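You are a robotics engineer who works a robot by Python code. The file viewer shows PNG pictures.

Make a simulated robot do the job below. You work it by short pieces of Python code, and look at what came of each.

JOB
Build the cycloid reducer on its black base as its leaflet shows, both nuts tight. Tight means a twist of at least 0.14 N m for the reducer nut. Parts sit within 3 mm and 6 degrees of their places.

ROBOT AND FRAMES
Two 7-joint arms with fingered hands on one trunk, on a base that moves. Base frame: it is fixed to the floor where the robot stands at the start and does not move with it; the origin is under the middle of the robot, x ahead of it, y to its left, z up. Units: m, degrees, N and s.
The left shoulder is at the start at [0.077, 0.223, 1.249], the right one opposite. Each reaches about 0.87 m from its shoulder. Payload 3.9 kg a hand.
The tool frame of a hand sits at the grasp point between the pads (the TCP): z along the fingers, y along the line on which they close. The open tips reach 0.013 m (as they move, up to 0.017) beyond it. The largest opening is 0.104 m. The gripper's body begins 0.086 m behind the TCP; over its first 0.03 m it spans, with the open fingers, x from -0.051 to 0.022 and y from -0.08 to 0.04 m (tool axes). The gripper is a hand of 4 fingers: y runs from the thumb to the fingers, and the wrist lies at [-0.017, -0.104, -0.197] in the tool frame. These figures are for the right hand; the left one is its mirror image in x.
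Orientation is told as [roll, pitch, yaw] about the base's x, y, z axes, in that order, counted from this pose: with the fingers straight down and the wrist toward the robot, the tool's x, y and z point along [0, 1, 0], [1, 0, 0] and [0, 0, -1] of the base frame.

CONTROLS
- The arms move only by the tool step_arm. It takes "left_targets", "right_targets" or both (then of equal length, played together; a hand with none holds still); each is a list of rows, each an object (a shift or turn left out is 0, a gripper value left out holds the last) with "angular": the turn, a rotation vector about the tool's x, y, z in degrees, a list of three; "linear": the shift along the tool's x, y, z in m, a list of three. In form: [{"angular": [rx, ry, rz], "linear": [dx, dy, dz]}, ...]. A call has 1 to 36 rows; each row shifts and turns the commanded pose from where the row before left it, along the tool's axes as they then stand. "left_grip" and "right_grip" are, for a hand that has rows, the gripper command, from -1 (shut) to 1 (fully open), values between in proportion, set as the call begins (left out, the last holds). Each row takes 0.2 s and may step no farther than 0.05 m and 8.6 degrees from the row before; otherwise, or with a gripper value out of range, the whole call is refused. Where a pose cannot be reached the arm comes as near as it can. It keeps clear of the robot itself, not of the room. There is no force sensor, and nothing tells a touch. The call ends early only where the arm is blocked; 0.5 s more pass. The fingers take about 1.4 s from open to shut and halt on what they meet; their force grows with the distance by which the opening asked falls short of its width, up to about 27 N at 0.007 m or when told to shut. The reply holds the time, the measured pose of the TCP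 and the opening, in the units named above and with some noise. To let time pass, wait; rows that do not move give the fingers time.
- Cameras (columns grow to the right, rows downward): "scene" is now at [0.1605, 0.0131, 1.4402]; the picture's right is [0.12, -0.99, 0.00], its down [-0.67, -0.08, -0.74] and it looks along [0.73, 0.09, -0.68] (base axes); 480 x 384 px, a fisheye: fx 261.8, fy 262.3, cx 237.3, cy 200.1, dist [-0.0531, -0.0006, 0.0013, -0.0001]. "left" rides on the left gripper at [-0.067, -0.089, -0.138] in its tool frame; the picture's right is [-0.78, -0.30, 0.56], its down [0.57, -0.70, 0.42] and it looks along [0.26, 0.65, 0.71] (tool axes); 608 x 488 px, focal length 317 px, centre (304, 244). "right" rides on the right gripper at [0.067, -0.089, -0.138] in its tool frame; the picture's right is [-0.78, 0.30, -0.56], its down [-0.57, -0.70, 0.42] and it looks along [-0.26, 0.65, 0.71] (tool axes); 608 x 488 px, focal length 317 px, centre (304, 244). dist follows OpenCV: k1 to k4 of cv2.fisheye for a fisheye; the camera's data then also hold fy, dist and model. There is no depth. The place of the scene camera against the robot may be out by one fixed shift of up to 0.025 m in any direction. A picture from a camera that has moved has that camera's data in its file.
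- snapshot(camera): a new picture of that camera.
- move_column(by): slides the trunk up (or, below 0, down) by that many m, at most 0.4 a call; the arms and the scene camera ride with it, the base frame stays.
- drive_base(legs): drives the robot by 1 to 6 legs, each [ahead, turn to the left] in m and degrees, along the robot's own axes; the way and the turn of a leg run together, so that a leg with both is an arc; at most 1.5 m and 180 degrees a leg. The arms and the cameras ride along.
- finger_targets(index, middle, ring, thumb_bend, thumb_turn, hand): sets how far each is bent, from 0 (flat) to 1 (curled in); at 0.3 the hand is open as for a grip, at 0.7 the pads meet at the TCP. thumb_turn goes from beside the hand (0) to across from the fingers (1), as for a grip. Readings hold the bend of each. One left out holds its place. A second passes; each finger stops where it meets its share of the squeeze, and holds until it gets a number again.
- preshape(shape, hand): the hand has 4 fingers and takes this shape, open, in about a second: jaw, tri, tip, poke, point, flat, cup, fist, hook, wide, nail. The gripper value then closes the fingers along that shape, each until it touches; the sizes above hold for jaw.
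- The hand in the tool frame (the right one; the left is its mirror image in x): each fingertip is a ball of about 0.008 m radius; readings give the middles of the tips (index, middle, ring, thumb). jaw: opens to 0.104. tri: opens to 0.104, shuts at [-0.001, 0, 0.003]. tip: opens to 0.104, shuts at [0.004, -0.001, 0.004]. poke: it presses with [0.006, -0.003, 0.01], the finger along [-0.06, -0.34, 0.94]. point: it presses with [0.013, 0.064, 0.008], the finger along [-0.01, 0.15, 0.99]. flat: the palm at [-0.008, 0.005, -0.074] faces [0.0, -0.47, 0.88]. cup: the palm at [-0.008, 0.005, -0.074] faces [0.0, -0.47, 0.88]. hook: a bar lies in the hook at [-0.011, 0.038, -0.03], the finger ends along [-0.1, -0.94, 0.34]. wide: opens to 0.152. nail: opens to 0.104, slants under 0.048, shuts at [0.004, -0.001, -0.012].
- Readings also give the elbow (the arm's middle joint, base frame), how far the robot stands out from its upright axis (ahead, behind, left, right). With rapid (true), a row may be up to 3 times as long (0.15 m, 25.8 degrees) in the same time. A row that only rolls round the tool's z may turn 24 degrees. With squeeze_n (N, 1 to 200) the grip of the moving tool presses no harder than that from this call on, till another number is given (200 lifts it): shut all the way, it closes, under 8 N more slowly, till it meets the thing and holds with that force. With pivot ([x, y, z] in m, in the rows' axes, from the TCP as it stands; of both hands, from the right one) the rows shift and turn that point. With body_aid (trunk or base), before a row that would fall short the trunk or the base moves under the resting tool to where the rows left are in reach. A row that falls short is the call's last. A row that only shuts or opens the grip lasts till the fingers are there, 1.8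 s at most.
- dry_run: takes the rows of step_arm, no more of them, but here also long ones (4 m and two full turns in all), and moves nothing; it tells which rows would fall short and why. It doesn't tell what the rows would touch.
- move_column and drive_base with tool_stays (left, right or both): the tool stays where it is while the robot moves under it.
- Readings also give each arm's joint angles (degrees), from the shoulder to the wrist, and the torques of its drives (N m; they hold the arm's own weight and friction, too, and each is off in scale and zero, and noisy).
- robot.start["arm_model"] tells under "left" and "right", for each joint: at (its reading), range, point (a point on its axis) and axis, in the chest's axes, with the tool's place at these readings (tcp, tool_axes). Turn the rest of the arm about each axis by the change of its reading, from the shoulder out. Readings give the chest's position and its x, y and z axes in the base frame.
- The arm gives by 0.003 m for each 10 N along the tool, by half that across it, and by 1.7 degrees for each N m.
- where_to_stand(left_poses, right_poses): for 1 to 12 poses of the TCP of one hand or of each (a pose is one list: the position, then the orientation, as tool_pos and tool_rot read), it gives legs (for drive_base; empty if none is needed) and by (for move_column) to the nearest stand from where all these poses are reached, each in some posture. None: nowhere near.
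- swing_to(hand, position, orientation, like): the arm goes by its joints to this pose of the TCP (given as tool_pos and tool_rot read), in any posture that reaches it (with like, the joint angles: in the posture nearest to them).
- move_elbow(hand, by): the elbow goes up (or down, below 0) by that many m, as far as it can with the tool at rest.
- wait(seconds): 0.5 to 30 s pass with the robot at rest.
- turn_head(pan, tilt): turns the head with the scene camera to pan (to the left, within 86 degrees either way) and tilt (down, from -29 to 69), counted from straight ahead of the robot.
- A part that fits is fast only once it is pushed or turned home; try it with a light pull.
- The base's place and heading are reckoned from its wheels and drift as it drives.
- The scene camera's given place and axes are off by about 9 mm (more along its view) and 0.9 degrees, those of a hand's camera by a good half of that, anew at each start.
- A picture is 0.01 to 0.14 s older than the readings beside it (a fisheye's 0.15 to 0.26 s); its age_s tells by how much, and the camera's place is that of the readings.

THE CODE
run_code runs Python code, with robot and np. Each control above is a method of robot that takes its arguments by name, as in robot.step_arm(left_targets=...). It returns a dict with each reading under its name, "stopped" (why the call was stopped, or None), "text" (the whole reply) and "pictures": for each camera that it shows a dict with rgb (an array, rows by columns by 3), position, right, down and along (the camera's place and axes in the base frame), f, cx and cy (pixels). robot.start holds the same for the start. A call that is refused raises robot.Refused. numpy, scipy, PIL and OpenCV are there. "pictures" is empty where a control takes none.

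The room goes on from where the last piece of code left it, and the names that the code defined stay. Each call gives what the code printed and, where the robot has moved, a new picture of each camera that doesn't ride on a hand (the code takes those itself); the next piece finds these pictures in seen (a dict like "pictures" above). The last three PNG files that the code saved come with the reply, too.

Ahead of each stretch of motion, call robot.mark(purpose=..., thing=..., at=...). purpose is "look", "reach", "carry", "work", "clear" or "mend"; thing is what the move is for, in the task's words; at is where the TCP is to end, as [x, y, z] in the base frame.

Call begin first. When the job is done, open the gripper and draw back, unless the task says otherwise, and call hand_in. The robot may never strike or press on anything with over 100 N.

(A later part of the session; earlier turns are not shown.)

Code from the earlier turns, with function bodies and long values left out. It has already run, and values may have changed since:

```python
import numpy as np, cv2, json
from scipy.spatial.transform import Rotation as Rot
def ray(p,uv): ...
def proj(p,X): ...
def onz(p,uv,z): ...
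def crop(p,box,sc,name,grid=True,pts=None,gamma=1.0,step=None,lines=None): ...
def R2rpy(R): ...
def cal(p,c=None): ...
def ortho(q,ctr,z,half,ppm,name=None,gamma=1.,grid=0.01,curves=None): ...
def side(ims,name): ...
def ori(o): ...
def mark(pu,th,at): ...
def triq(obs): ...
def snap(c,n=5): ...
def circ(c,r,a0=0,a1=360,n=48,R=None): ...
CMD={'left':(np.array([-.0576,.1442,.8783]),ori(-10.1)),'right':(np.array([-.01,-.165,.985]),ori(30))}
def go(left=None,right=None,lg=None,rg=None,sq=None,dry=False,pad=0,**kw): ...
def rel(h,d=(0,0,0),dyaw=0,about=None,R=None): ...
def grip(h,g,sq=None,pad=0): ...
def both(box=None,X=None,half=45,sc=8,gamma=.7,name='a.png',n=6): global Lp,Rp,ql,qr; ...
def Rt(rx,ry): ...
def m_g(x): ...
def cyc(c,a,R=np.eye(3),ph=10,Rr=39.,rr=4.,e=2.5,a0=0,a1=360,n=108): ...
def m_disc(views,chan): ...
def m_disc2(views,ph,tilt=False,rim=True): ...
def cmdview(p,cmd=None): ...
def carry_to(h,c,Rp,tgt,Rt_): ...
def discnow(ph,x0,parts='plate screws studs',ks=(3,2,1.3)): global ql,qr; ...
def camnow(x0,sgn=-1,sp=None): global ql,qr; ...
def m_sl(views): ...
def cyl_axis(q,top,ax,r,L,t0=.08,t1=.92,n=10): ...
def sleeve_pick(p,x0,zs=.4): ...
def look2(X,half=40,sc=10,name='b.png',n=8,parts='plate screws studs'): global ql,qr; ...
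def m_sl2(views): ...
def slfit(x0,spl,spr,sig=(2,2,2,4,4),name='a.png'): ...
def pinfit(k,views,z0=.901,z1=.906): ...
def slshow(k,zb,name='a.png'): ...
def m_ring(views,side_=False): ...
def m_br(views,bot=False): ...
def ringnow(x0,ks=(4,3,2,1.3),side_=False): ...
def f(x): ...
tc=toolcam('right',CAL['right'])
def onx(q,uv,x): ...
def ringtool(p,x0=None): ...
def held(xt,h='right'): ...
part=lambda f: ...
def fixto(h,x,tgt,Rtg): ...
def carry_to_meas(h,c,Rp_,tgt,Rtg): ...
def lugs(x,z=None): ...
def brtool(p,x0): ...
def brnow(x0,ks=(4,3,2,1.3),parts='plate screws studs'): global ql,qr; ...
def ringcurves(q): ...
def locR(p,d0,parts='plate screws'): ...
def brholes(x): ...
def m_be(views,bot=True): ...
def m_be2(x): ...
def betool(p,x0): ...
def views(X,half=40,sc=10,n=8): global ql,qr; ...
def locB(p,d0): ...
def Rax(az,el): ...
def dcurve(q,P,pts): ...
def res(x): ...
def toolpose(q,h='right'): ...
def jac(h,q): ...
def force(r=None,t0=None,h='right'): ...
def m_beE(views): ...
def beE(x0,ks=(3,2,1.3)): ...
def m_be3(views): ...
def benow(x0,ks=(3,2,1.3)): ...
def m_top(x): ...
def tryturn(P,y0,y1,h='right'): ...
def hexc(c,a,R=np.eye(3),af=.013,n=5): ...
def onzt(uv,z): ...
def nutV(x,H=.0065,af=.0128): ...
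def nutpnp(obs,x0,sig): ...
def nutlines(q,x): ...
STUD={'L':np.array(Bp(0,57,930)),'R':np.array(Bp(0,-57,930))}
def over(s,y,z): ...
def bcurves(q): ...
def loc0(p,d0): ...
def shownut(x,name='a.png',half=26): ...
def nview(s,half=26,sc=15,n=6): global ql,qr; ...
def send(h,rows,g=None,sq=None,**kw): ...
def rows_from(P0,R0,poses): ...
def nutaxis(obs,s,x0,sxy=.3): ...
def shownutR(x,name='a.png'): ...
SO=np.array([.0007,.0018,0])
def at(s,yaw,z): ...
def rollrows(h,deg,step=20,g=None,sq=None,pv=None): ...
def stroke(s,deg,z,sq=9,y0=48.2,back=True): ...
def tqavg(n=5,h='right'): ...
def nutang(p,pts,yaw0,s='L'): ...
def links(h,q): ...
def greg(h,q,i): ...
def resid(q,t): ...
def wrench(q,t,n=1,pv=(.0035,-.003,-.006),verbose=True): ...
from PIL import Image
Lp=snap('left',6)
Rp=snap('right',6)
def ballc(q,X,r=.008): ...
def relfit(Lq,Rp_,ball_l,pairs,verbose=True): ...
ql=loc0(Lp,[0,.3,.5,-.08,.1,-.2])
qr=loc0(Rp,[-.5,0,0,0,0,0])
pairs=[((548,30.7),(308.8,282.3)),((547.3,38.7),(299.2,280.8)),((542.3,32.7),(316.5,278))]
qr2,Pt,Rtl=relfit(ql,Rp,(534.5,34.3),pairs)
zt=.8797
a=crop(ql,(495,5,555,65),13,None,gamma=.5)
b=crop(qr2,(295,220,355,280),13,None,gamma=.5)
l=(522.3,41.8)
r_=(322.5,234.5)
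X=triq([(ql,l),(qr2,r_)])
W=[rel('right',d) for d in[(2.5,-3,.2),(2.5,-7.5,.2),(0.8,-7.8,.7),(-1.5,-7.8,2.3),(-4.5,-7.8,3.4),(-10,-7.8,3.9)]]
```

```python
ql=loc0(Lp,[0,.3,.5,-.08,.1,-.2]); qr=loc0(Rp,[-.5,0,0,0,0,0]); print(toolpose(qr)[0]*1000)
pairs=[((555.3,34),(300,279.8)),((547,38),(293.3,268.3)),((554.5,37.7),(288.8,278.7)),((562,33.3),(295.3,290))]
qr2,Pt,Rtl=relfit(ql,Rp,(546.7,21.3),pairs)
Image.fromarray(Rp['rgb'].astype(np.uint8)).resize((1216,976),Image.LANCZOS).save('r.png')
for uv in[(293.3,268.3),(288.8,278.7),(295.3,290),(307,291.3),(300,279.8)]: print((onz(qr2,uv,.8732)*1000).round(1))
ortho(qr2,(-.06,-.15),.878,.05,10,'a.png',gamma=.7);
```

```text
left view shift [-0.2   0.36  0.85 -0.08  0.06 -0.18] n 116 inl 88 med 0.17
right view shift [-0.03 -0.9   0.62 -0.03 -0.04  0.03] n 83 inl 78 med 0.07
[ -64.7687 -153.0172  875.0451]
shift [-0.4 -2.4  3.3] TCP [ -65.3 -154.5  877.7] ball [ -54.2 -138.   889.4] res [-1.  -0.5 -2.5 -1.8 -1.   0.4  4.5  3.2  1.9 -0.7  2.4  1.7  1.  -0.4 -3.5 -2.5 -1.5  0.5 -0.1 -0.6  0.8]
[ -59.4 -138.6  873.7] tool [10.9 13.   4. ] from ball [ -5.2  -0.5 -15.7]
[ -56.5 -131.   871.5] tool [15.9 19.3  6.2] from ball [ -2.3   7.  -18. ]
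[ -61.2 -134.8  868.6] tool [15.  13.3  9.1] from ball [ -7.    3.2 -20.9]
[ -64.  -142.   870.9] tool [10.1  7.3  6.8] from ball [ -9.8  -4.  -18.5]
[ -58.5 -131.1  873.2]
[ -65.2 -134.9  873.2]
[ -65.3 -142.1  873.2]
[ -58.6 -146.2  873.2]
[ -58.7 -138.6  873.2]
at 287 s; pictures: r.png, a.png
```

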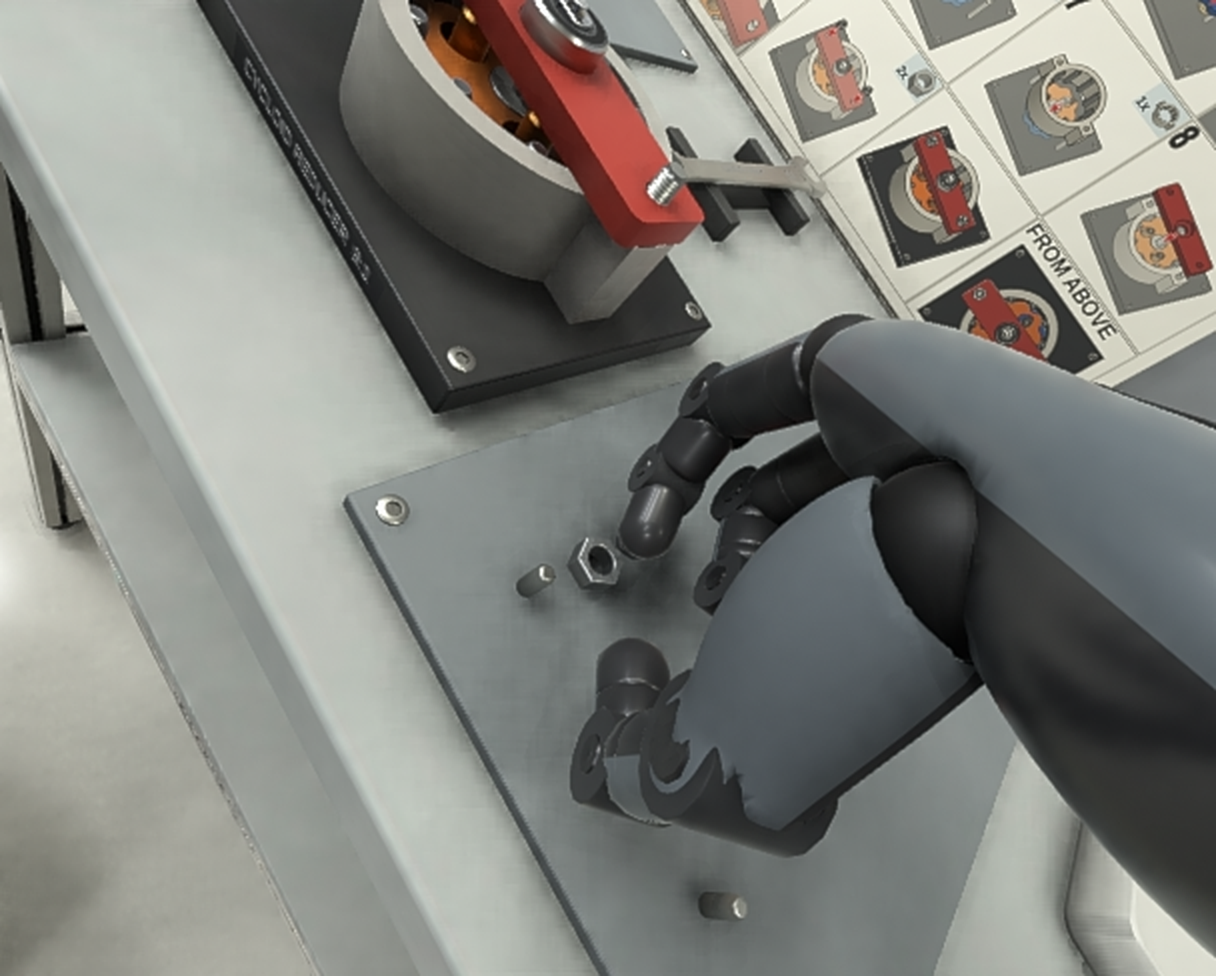

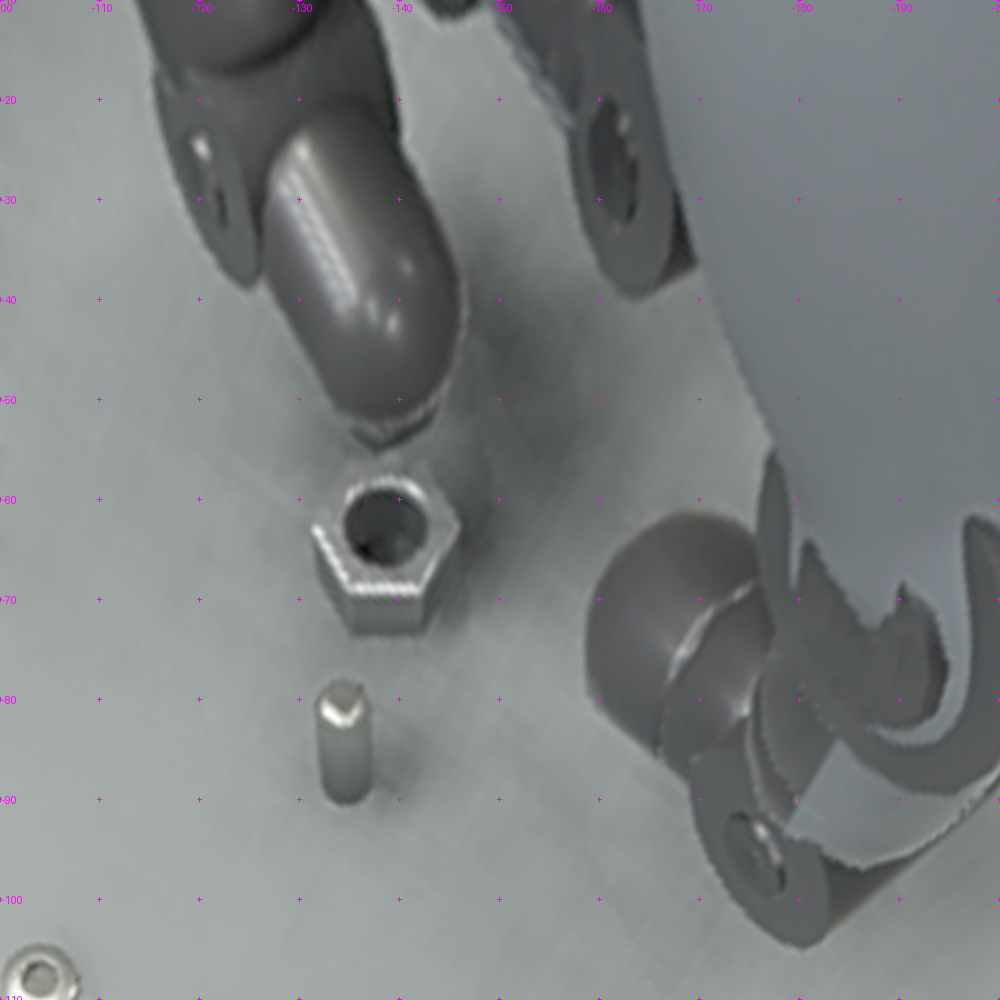

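```python
# thumb IP joint in the tool frame, from the left camera's earlier picture and the right camera's own
Pe=np.array([-.0135,.059,.9188]);Re=ori(-143.8)
o1,d1=ray(ql,(797/2,287/2)); o1=Re.T@(o1-Pe); d1=Re.T@d1
o2,d2=ray(tc,(591/2,752/2))
for hw in(.007,.009,.011):
    o1s=o1+[2*hw,0,0]
    t=np.linalg.lstsq(np.c_[d1,-d2],o2-o1s,rcond=None)[0]; print(hw,((o1s+d1*t[0])*1000).round(1),((o2+d2*t[1])*1000).round(1))
for nm,uv in[('peg1',(544/2,573/2)),('peg2',(738/2,907/2))]: print(nm,(onz(qr2,uv,.879)*1000).round(1))
print('peg1 foot',(onz(qr2,(524/2,590/2),.8668)*1000).round(1),'peg2 foot',(onz(qr2,(706/2,903/2),.8668)*1000).round(1))
N1=np.array([-59.2,-138.6])
for y in(30,35,40,45,48):
    R=ori(y); T=N1-(R@[4.5,-1.2,0])[:2]
    print(y,[ (R.T@np.r_[np.array(p)-T,0])[:2].round(1) for p in[(-80.5,-134.5),(-81,-180.5),(-29,-134.2)]])
```

```text
0.007 [  6.5 -41.1 -18.8] [  6.2 -43.3 -18.1]
0.009 [  7.5 -41.3 -20.6] [  7.1 -43.9 -19.8]
0.011 [  8.4 -41.4 -22.4] [  8.  -44.6 -21.4]
peg1 [ -81.7 -134.2  879. ]
peg2 [ -82.2 -226.1  879. ]
peg1 foot [ -81.4 -135.   866.8] peg2 foot [ -81.5 -226.4  866.8]
30 [array([ 18.7, -17.6]), array([-20.9, -41. ]), array([-6.8, 27.2])]
35 [array([ 20.1, -16.3]), array([-17.3, -43.1]), array([-9.2, 26.1])]
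40 [array([ 21.3, -14.9]), array([-13.6, -44.8]), array([-11.5,  24.8])]
45 [array([ 22.5, -13.4]), array([ -9.7, -46.2]), array([-13.7,  23.3])]
48 [array([ 23.1, -12.4]), array([ -7.3, -46.9]), array([-15. ,  22.3])]
at 287 s; pictures: none, as the robot has not moved
```

```python
P=CMD['right'][0]
W=[(P+np.array([6,8,-1])/1000,32.5),(P+np.array([10.3,13.5,-6])/1000,34)]
mark('reach','reducer nut',np.r_[W[-1][0][:2],.8607])
r=go(right=W,v=.007)
both(X=np.array([-.059,-.139,.873]),half=40,sc=10,n=6,name='a.png',gamma=.55)
ql=loc0(Lp,[0,.3,.5,-.08,.1,-.2]); qr=loc0(Rp,[-.5,0,0,0,0,0]); print(toolpose(qr)[0]*1000)
```

```text
right at [ -55.2 -138.7  869.9] err [0.7 3.1 1.2] rpy [-0.06  0.2  33.98] w 0.0241 q [93.4, 71.4, -120.0, 121.1, -143.0, 25.0, -108.9] tips [[9.3, 17.4, -11.7], [-10.5, -2.8, -45.8], [-30.4, -7.1, -53.2], [1.4, -21.2, -13.6]]
   tq [11.42, 2.66, 5.94, -0.37, 0.25, -0.25, -0.03]
left view shift [-0.1   0.39  0.96 -0.18  0.05 -0.16] n 119 inl 91 med 0.18
right view shift [ 1.13 -0.25 -0.74 -0.32 -0.19 -0.12] n 80 inl 73 med 0.1
[ -54.26   -139.0609  869.7498]
at 288 s; pictures: scene, a.png
```

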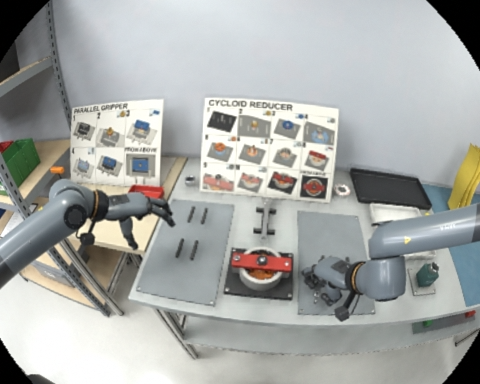

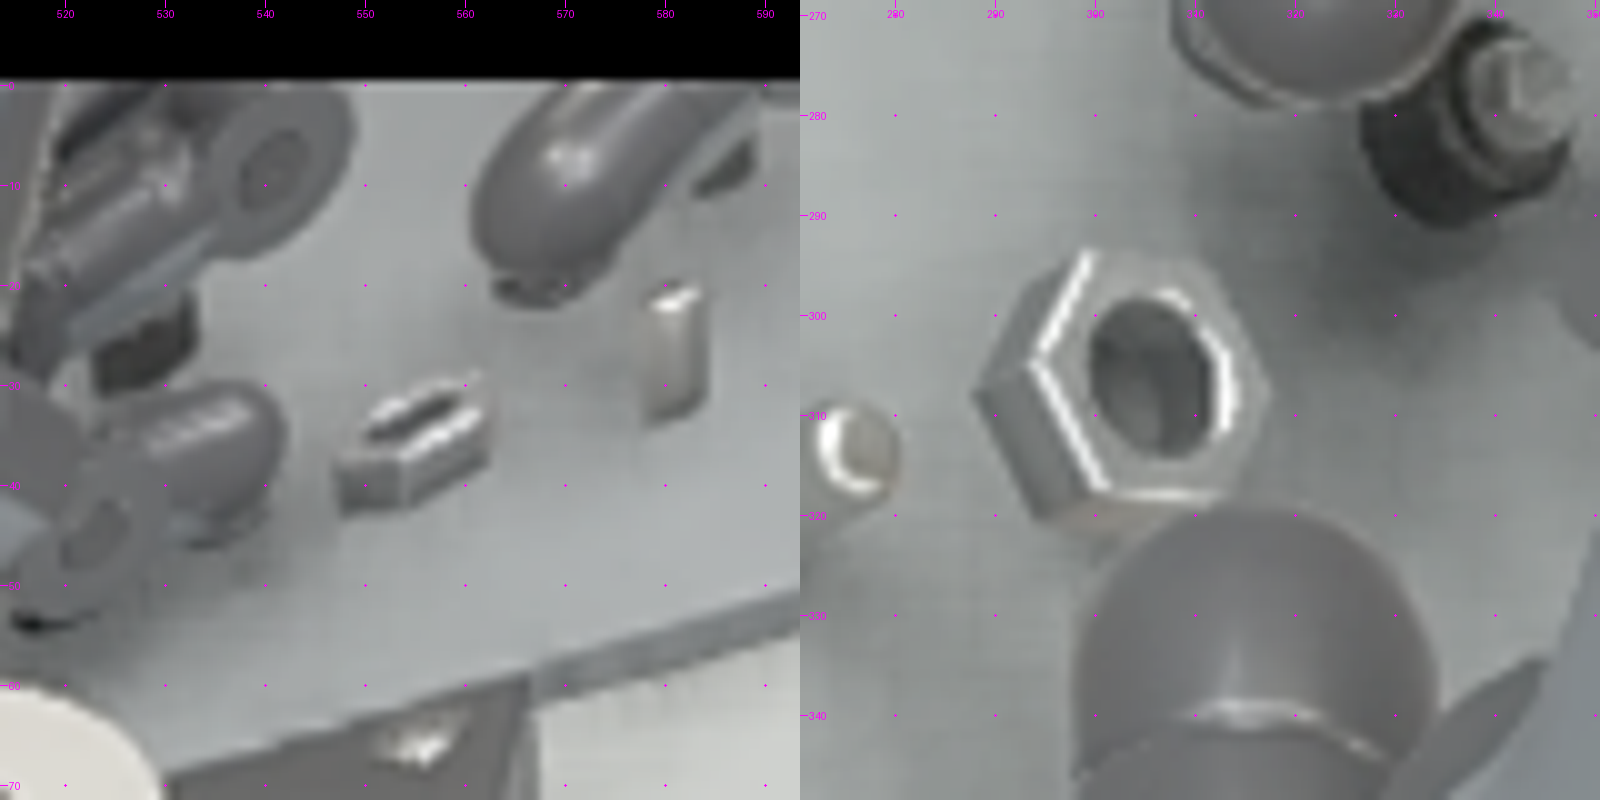

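```python
pairs=[((555.3,33.6),(305.8,306.2)),((547,38),(310.6,294.3)),((553.7,37.5),(299.5,293.5)),((562,33.6),(294,305))]
qr2,Pt,Rtl=relfit(ql,Rp,(534.5,37.3),pairs)
for z in(-1.5,-.5,.5): print(z,onzt((305.8,306.2),z).round(1))
print((Rtl.T@(np.array([-.0592,-.1386,.8734])-Pt)*1000).round(1))
```

```text
shift [-0.7 -0.3  2.3] TCP [ -55.9 -139.1  872.1] ball [ -46.  -121.9  883.8] res [ 0.9  0.7 -0.3 -0.2 -0.1  0.  -0.1 -0.1 -0.   0.   0.   0.   0.  -0.  -0.3 -0.2 -0.1  0.  -0.2 -0.1  0.6]
[ -60.5 -136.9  873.6] tool [ 4.4 -2.6 -1.5] from ball [-14.5 -15.  -10.1]
[ -54.  -132.7  873.9] tool [ 4.2  5.2 -1.8] from ball [ -7.9 -10.8  -9.9]
[ -60.1 -129.5  873.5] tool [10.3  1.9 -1.3] from ball [-14.1  -7.6 -10.3]
[ -66.5 -133.4  872.9] tool [10.6 -5.5 -0.8] from ball [-20.4 -11.5 -10.8]
-1.5 [ 4.3 -2.6 -1.5]
-0.5 [ 3.8 -1.9 -0.5]
0.5 [ 3.4 -1.3  0.5]
[ 2.2 -2.4 -1.3]
at 288 s; pictures: none, as the robot has not moved
```

```python
P,R=CMD['right']; Pn=P+R@np.array([0,-.0008,0]); Pn[2]=.8606
r=go(right=[(Pn,R)],v=.004)
r=grip('right',-1,sq=5,pad=3)
both(X=np.array([-.059,-.138,.873]),half=30,sc=13,n=6,name='a.png',gamma=.55)
```

```text
right at [ -54.8 -140.4  860.3] err [ 1.8  1.8 -0.3] rpy [-0.02  0.24 33.92] w 0.0241 q [91.2, 70.9, -118.9, 120.5, -144.9, 25.3, -108.0] tips [[9.3, 17.4, -11.7], [-10.5, -2.8, -45.8], [-30.4, -7.1, -53.2], [1.4, -21.2, -13.6]]
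   tq [11.88, 3.11, 5.46, -1.08, 0.31, -0.25, -0.03]
right at [ -54.6 -140.5  860.7] err [1.9 1.7 0.1] rpy [-0.06  0.19 33.95] w 0.0088 q [91.3, 71.0, -118.9, 120.5, -144.9, 25.3, -108.0] tips [[7.9, 8.3, -11.5], [-11.0, -2.9, -54.1], [-29.9, -5.8, -61.7], [0.5, -15.0, -13.9]]
   tq [11.11, 3.18, 5.62, -1.1, 0.31, -0.32, -0.04]
at 291 s; pictures: scene, a.png
```

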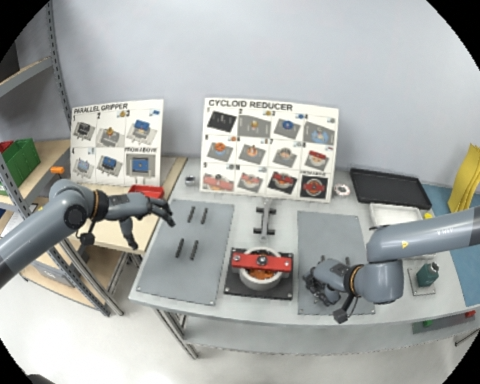

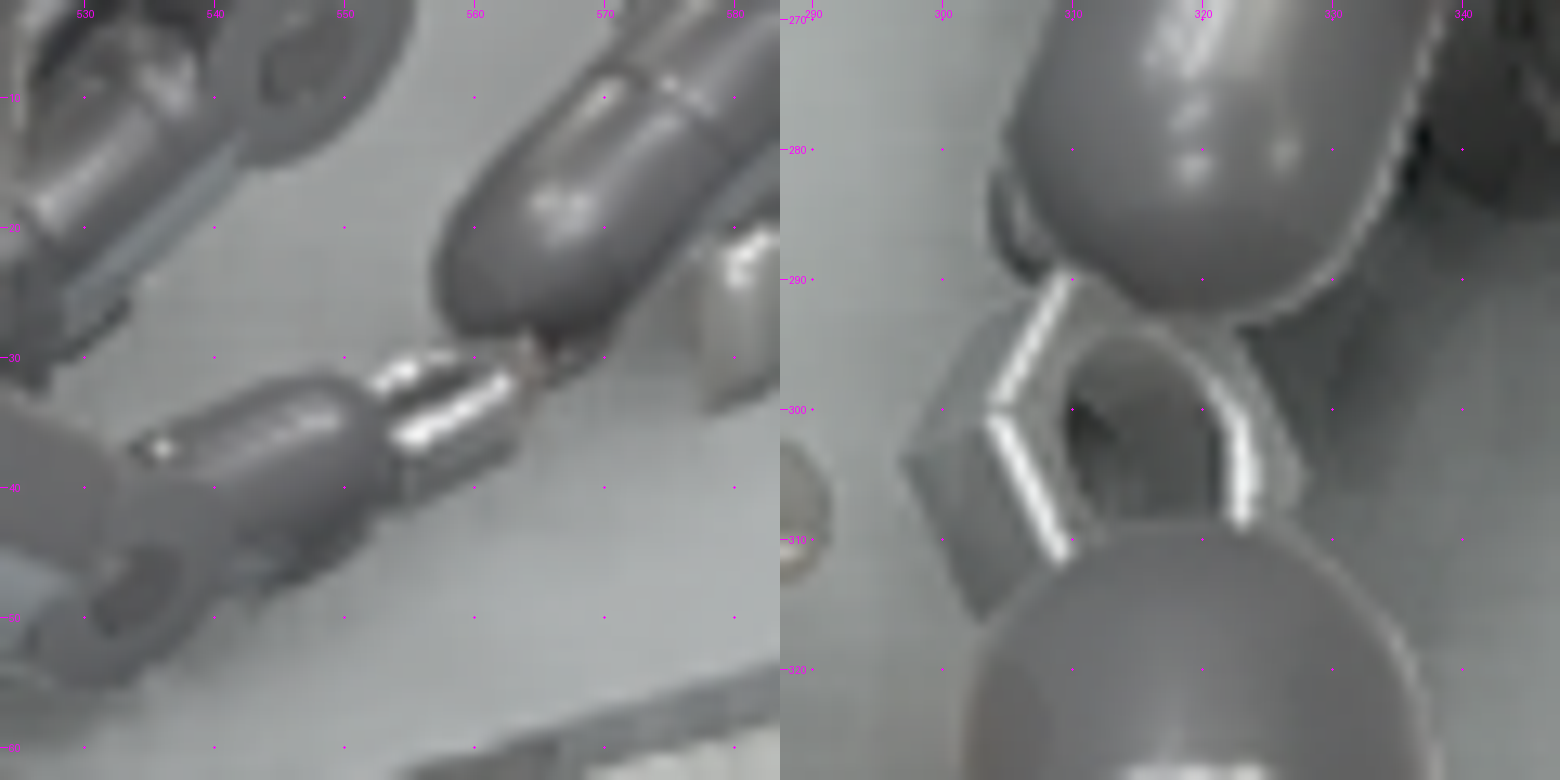

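```python
mark('carry','reducer nut',at('R',48,.9233)[0])
r=go(right=[rel('right',(0,0,40))],v=.008)
Pt0,R0_=toolpose(cal(snap('right',1)))
both(X=Pt0+R0_@np.array([.004,-.002,-.007]),half=26,sc=15,n=6,name='a.png',gamma=.55)
```

```text
right at [ -55.5 -139.9  902.3] err [1.  2.4 1.7] rpy [-0.2   0.21 33.88] w 0.0087 q [101.0, 74.4, -124.0, 123.5, -135.4, 23.9, -114.0] tips [[7.9, 8.3, -11.5], [-11.7, -3.1, -55.1], [-29.9, -5.8, -61.7], [0.5, -15.0, -13.9]]
   tq [11.31, 1.3, 5.27, -2.13, 0.48, -0.46, -0.09]
at 293 s; pictures: scene, a.png
```

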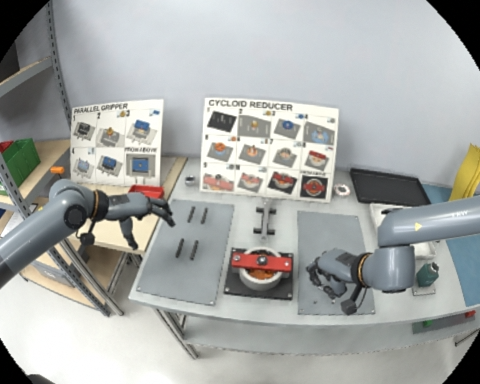

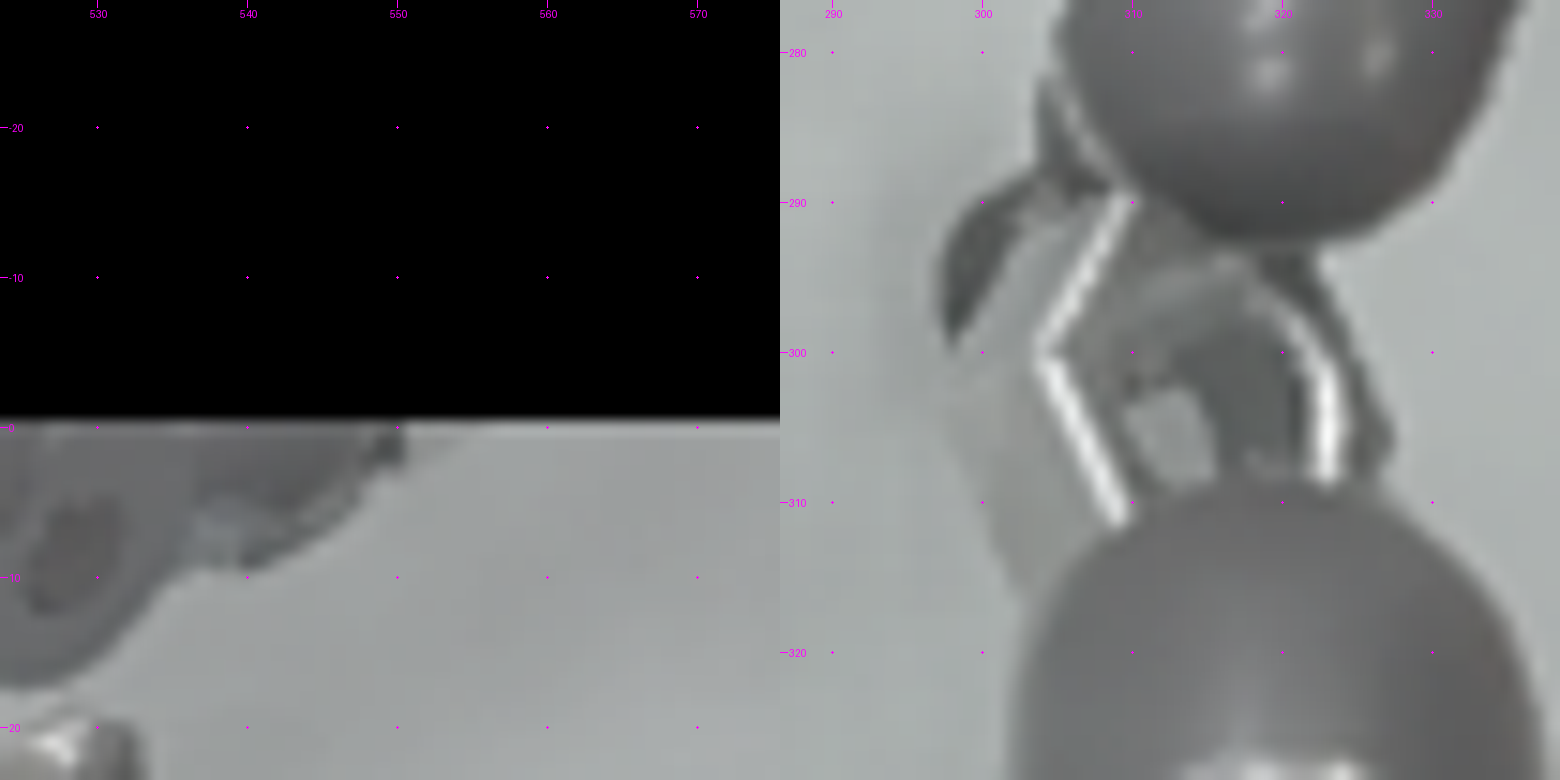

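```python
q=cmdview(Rp,(np.zeros(3),ori(0)))
obs=[(q,'t',0,(309.8,289.3)),(q,'t',1,(304,300.2)),(q,'t',4,(327.6,305.7)),(q,'b',1,(297,304)),(q,'c',0,(316,302.3))]
xh=nutpnp(obs,[-2.5,4,9.5,26,0,0],[3,3,.7,30,4,4])
crop(q,(290,280,342,330),15,'a.png',gamma=.55,lines=nutlines(q,xh))
c=np.array(xh[:3])/1000; ct=ori(0).T@c; print('top centre in tool',ct*1000)
def overnut(yaw,z,pitch=0):
    R=ori(yaw)@Rot.from_euler('x',pitch,degrees=True).as_matrix(); P=STUD['R']-SO-R@(ct+[0,0,.003]); return np.r_[P[:2],z],R
print(overnut(48.2,.936),at('R',48.2,.936))
W=[(np.array([-.052,-.135,.932]),37),(np.array([-.035,-.10,.950]),42),(overnut(48.2,.945)[0]+[-.002,-.005,0],47.5),overnut(48.2,.935)]
r=go(right=W,v=.02,dry=True)
```

```text
[-2.6  3.4  9.5 21.7 -0.6  0.8] sd [0.5 0.3 0.7 1.2 1.6 2.1] res [-0.   0.2 -0.  -0.2  0.  -0.3 -0.1 -0.1  0.1  0.4]
top centre in tool [ 3.4471 -2.5695 -9.535 ]
(array([-0.0075, -0.0577,  0.936 ]), array([[-0.7455,  0.6665,  0.    ],
       [ 0.6665,  0.7455,  0.    ],
       [ 0.    ,  0.    , -1.    ]])) (array([-0.0078, -0.0577,  0.936 ]), array([[-0.7455,  0.6665,  0.    ],
       [ 0.6665,  0.7455,  0.    ],
       [ 0.    ,  0.    , -1.    ]]))
8 every row is in reach
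right fingertips at the last pose, as now bent (base frame): [[0.836, 0.031, 0.949], [0.853, 0.015, 0.992], [0.871, 0.009, 0.999], [0.839, 0.006, 0.951]]
at 293 s; pictures: scene, a.png
```

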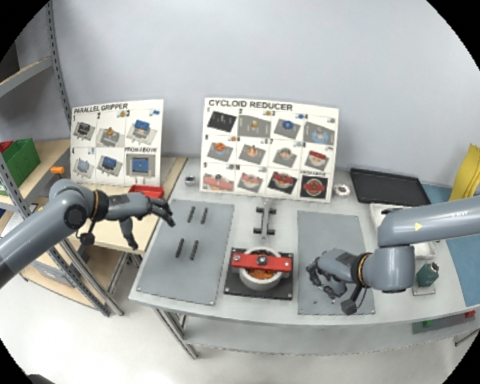

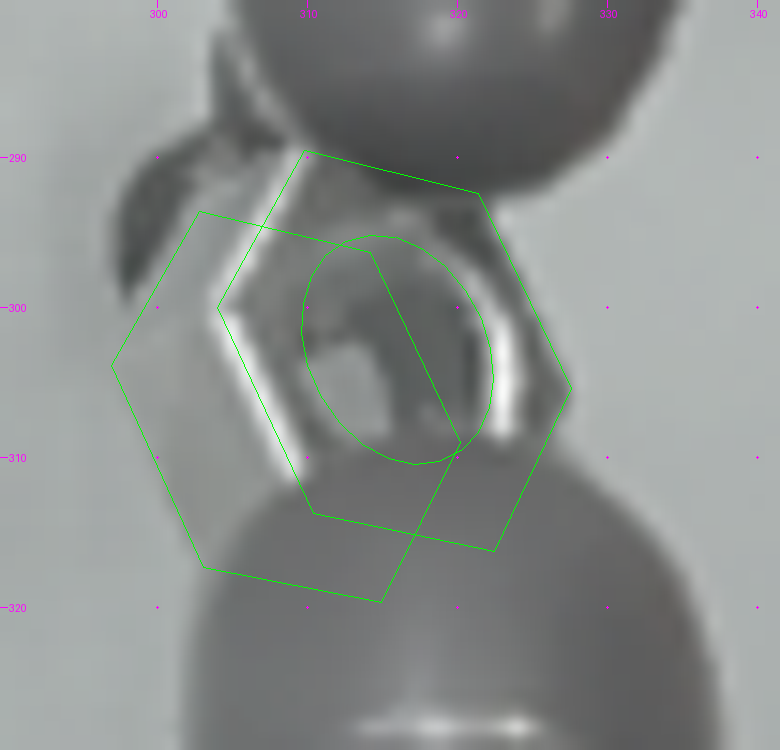

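```python
hp,hR=overnut(48.2,.932); hp=hp+[-.0007,-.0005,0]
W=[(np.array([-.050,-.130,.930]),37),(np.array([-.032,-.095,.944]),43),(hp+[-.002,-.004,.008],47.5),(hp,hR)]
r=go(right=W,v=.018)
both(X=STUD['R']+[0,0,.004],half=26,sc=15,n=6,name='b.png',gamma=.6)
ql=loc0(Lp,[0,.3,.7,-.08,.1,-.2]); qr=loc0(Rp,[0,0,0,0,0,0]); Pt,Rtl=toolpose(qr); print('TCP',(Pt*1000).round(1),'stud in tool',(Rtl.T@(STUD['R']-Pt)*1000).round(1))
Image.fromarray(Rp['rgb'].astype(np.uint8)).resize((1216,976),Image.LANCZOS).save('r.png')
```

```text
right at [ -7.4 -56.4 931.4] err [ 0.8  1.7 -0.6] rpy [ 0.15  0.25 47.96] w 0.0075 q [122.0, 44.6, -142.3, 107.2, -104.9, -0.3, -127.5] tips [[8.4, 7.4, -11.6], [-11.7, -3.1, -55.1], [-30.5, -5.3, -62.8], [0.1, -14.8, -12.7]]
   tq [13.33, 3.48, 3.95, -4.43, 0.36, -0.55, -0.09]
left view shift [ 0.75  0.47  0.88 -0.1   0.03  0.05] n 118 inl 95 med 0.16
right view shift [ 0.11  1.15  1.17 -0.15  0.17  0.14] n 81 inl 56 med 0.2
TCP [ -7.1 -55.2 932.7] stud in tool [ 2.8 -2.9  2.8]
at 295 s; pictures: scene, b.png, r.png
```

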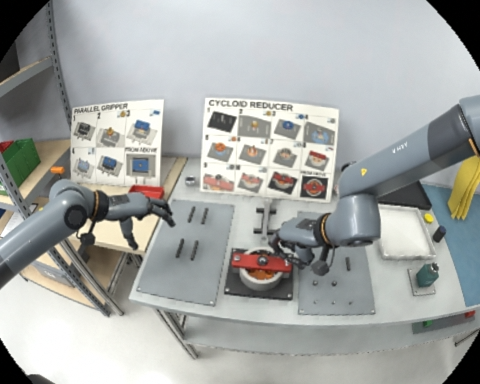

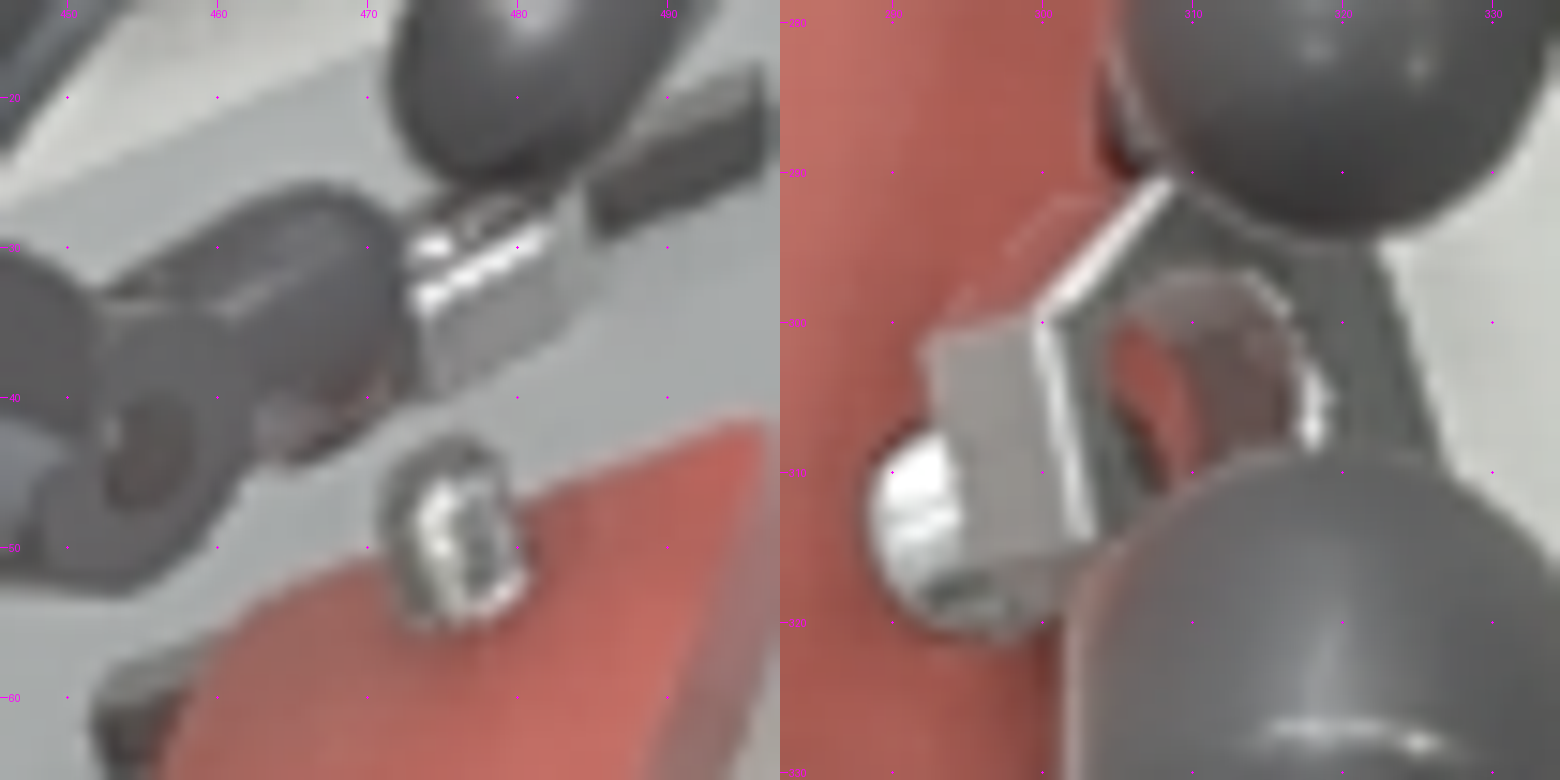

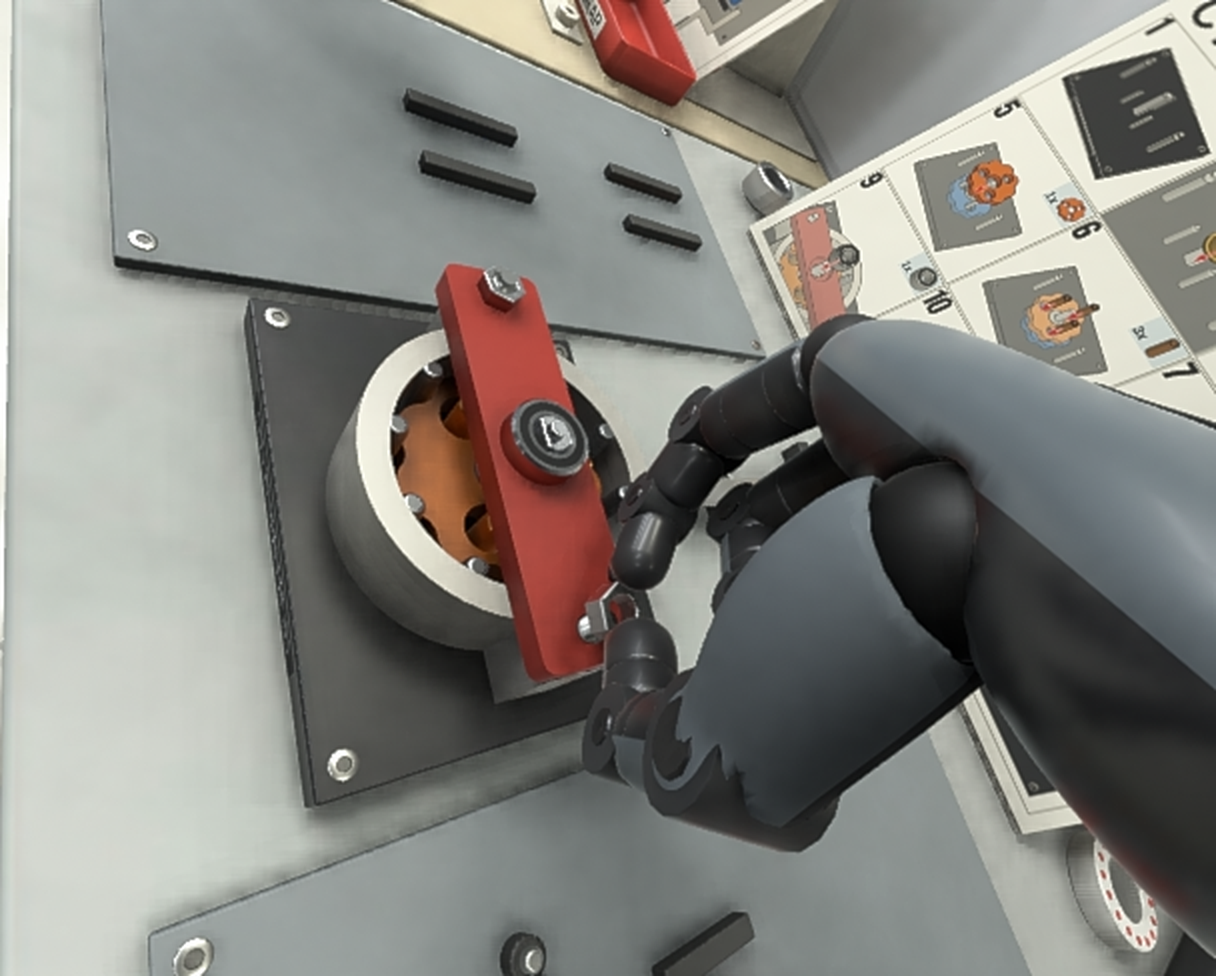

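```python
obs=[(qr,'t',0,(308.6,290.3)),(qr,'t',1,(299.6,299.6)),(qr,'t',2,(303,314.7)),(qr,'t',5,(322.3,295)),(qr,'b',0,(301,292)),(qr,'b',1,(291.9,301.4)),(qr,'b',2,(295,316.3)),
(ql,'t',0,(473,33.8)),(ql,'t',1,(482.7,28.3)),(ql,'b',0,(474.8,40)),(ql,'b',1,(483.9,34.5))]
x=nutpnp(obs,[-11,-55,942,54,0,0],[5,5,5,30,15,15])
St=STUD['R'].copy()
shownut(x)
print('left ray to stud top',(onz(ql,(475.2,44.5),.930)*1000).round(1))
T,B,c,Rn=nutV(x); print('nut in tool',(Rtl.T@(c-Pt)*1000).round(1),'axis in tool',(Rtl.T@Rn[:,2]).round(3))
```

```text
[-15.2 -55.5 943.3  59.6   7.5  -2. ] sd [0.1 0.1 0.2 0.9 1.2 1.2] res [-0.1 -0.2  0.1 -0.2 -0.1 -0.1 -2.4  0.6  0.3  0.4  0.7 -0.   0.6 -0.2  0.4 -1.3 -0.8 -0.2 -0.1 -0.3 -0.8  0.9]
left ray to stud top [-12.  -54.5 930. ]
nut in tool [  5.9  -5.7 -10.5] axis in tool [-0.058 -0.128 -0.99 ]
at 295 s; pictures: a.png
```

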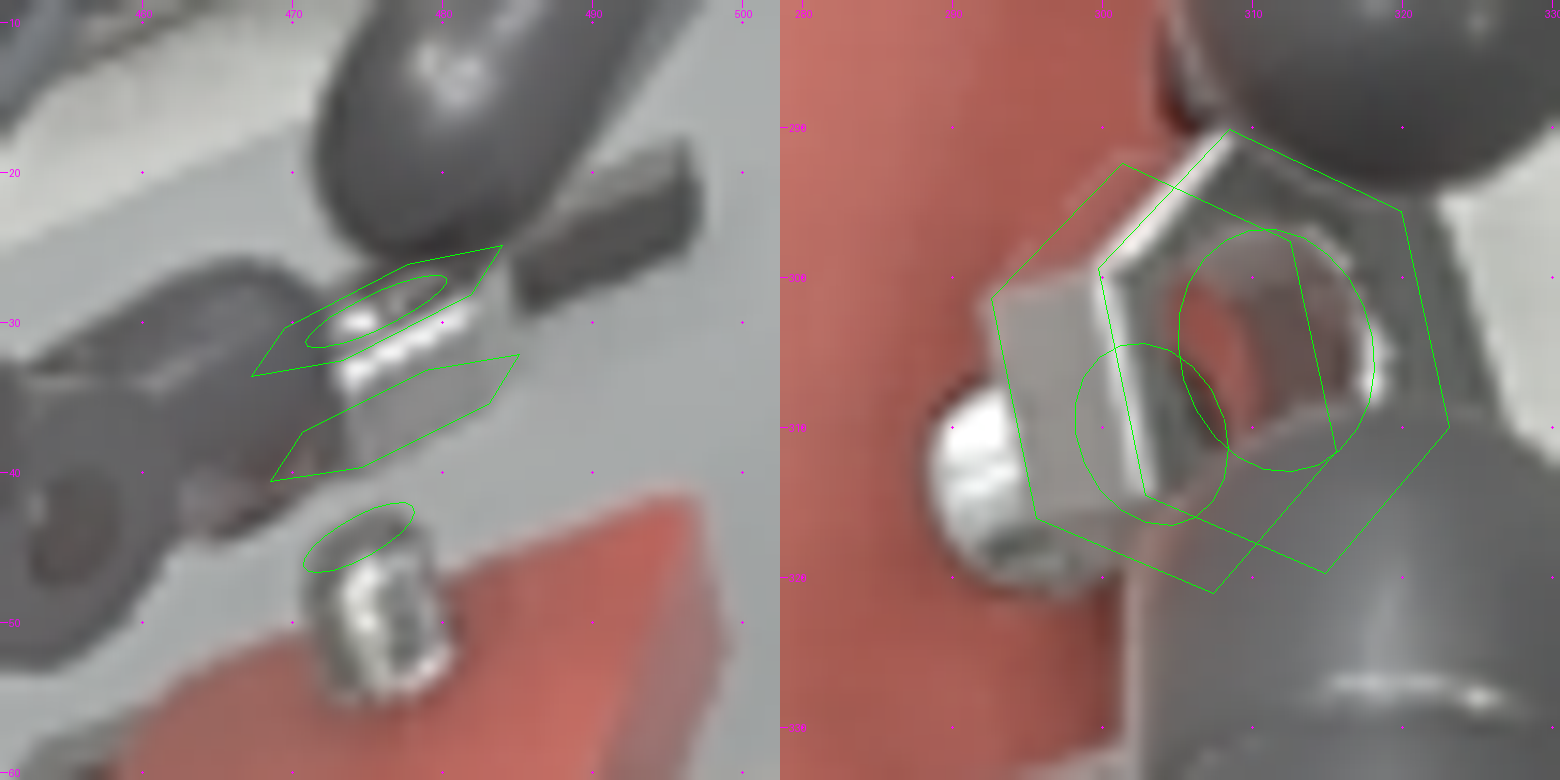

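```python
obs=[(qr,'t',0,(308.6,290.3)),(qr,'t',1,(299.6,299.6)),(qr,'t',2,(303,314.7)),(qr,'b',0,(301,292)),(qr,'b',1,(291.9,301.4)),(qr,'b',2,(295,316.3)),(qr,'c',0,(311.7,304.5)),
(ql,'t',0,(473,33.5)),(ql,'t',1,(482.7,28.3)),(ql,'b',0,(474.8,39.8)),(ql,'b',1,(483.9,34.5))]
x=nutpnp(obs,[-11,-55,942,54,0,0],[5,5,5,30,15,15])
T,B,c,Rn=nutV(x); print('nut in tool',(Rtl.T@(c-Pt)*1000).round(1),'axis in tool',(Rtl.T@Rn[:,2]).round(3))
def studl(q,S): return [proj(q,circ(np.r_[S[:2],z],r_,n=30,a1=359)[0]) for z,r_ in((.9214,.004),(S[2]-.0008,.004),(S[2],.0033))]
St=triq([(ql,(475.0,44.3)),(qr,proj(qr,STUD['R']))]); print(St*1000)
ims=[]
for q in(ql,qr):
    u=proj(q,St+[0,0,.003]).round().astype(int); ims.append(crop(q,(u[0]-22,u[1]-22,u[0]+22,u[1]+22),18,None,gamma=.5,lines=studl(q,St)+nutlines(q,x)[:1]))
side(ims,'a.png')
```

```text
[-15.2 -55.4 943.   60.    8.1   0.7] sd [0.2 0.1 0.2 1.1 1.2 1.3] res [-0.3 -0.1  0.2 -0.2 -0.  -0.1 -0.4  0.4  0.3 -0.   0.2 -0.2 -0.3  0.4  0.4 -0.8 -0.8 -0.3  0.2 -0.  -0.5  0.7]
nut in tool [  5.9  -5.7 -10.2] axis in tool [-0.1   -0.104 -0.989]
[-11.2413 -55.4987 930.0829]
at 295 s; pictures: a.png
```

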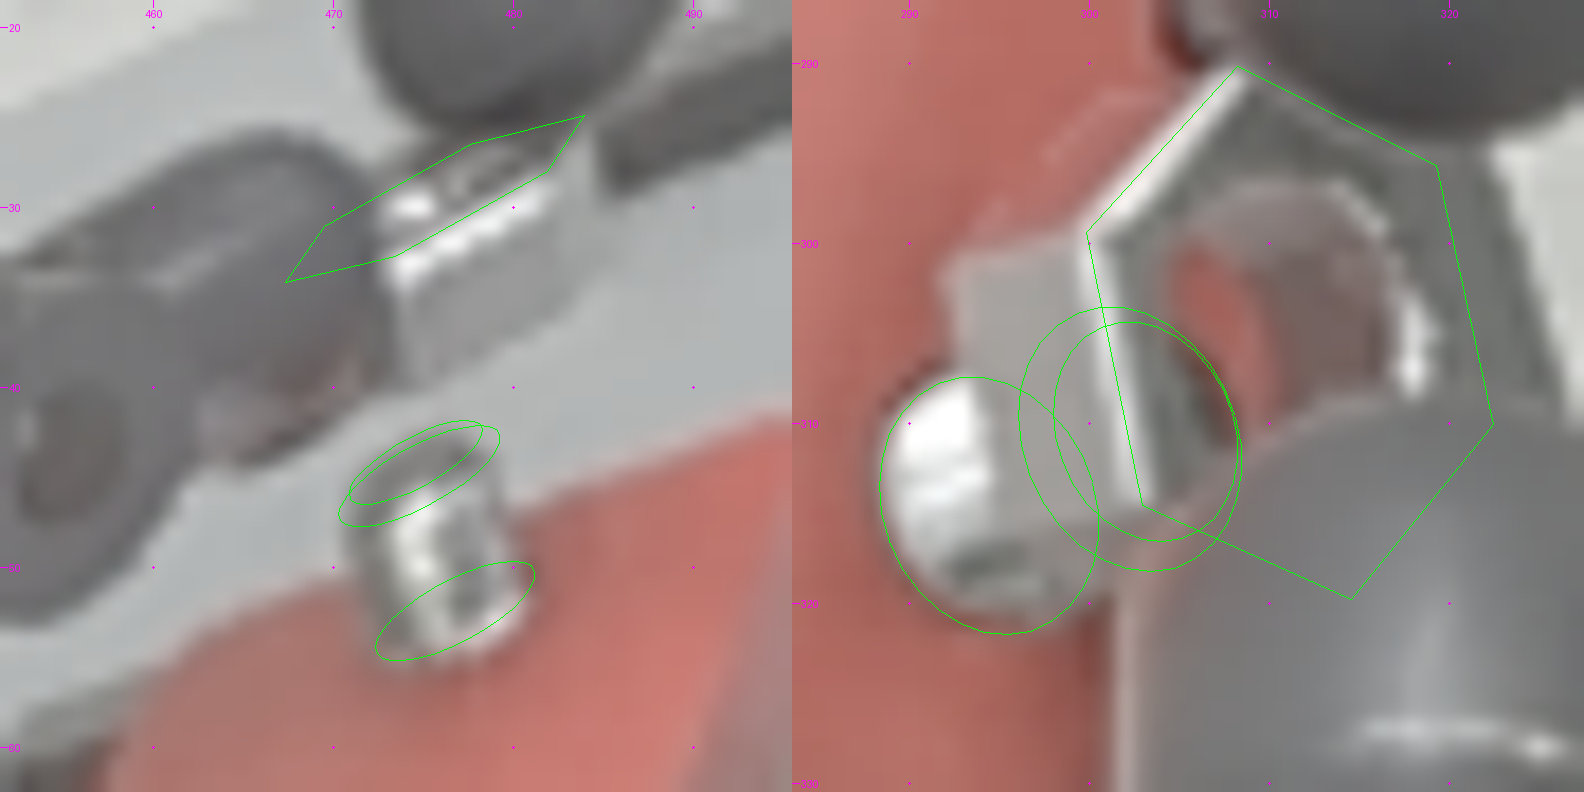

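```python
off=np.array([-.001,.0026,.0025])
cb=c-Rn[:,2]*.0065
Rtilt=Rt(x[4]*.9,x[5]*.5)
w=carry_to_meas('right',cb-off,Rtilt,St+[0,0,.0025]-off,np.eye(3))
print(w[0]*1000,R2rpy(w[1]))
r=go(right=[w],n=3)
both(X=St+[0,0,.004],half=24,sc=16,n=6,name='b.png',gamma=.55)
ql=loc0(Lp,[0.7,.4,.8,-.1,.03,.05]); qr=loc0(Rp,[-1,1,2,0,0,0]); Pt,Rtl=toolpose(qr); print('TCP',(Pt*1000).round(1),'stud in tool',(Rtl.T@(St-Pt)*1000).round(1))
```

```text
[ -4.173  -59.3904 928.1809] [-5.1319  5.1655 47.9684]
right at [ -3.9 -55.9 928.1] err [ 0.3  3.5 -0.1] rpy [-5.17  5.4  48.13] w 0.0074 q [128.6, 32.3, -147.9, 105.4, -102.6, -0.8, -121.2] tips [[8.4, 7.4, -11.6], [-11.7, -3.1, -55.1], [-30.5, -5.3, -62.8], [0.1, -14.8, -12.7]]
   tq [14.18, 4.4, 1.73, -4.84, 0.37, -0.3, 0.02]
left view shift [ 1.61 -0.33  0.13  0.12  0.05  0.07] n 118 inl 92 med 0.19
right view shift [ 0.4  -0.32  0.91  0.02  0.22 -0.16] n 108 inl 75 med 0.23
TCP [ -3.5 -56.2 929. ] stud in tool [ 6.1 -4.7 -1.2]
at 296 s; pictures: scene, b.png
```

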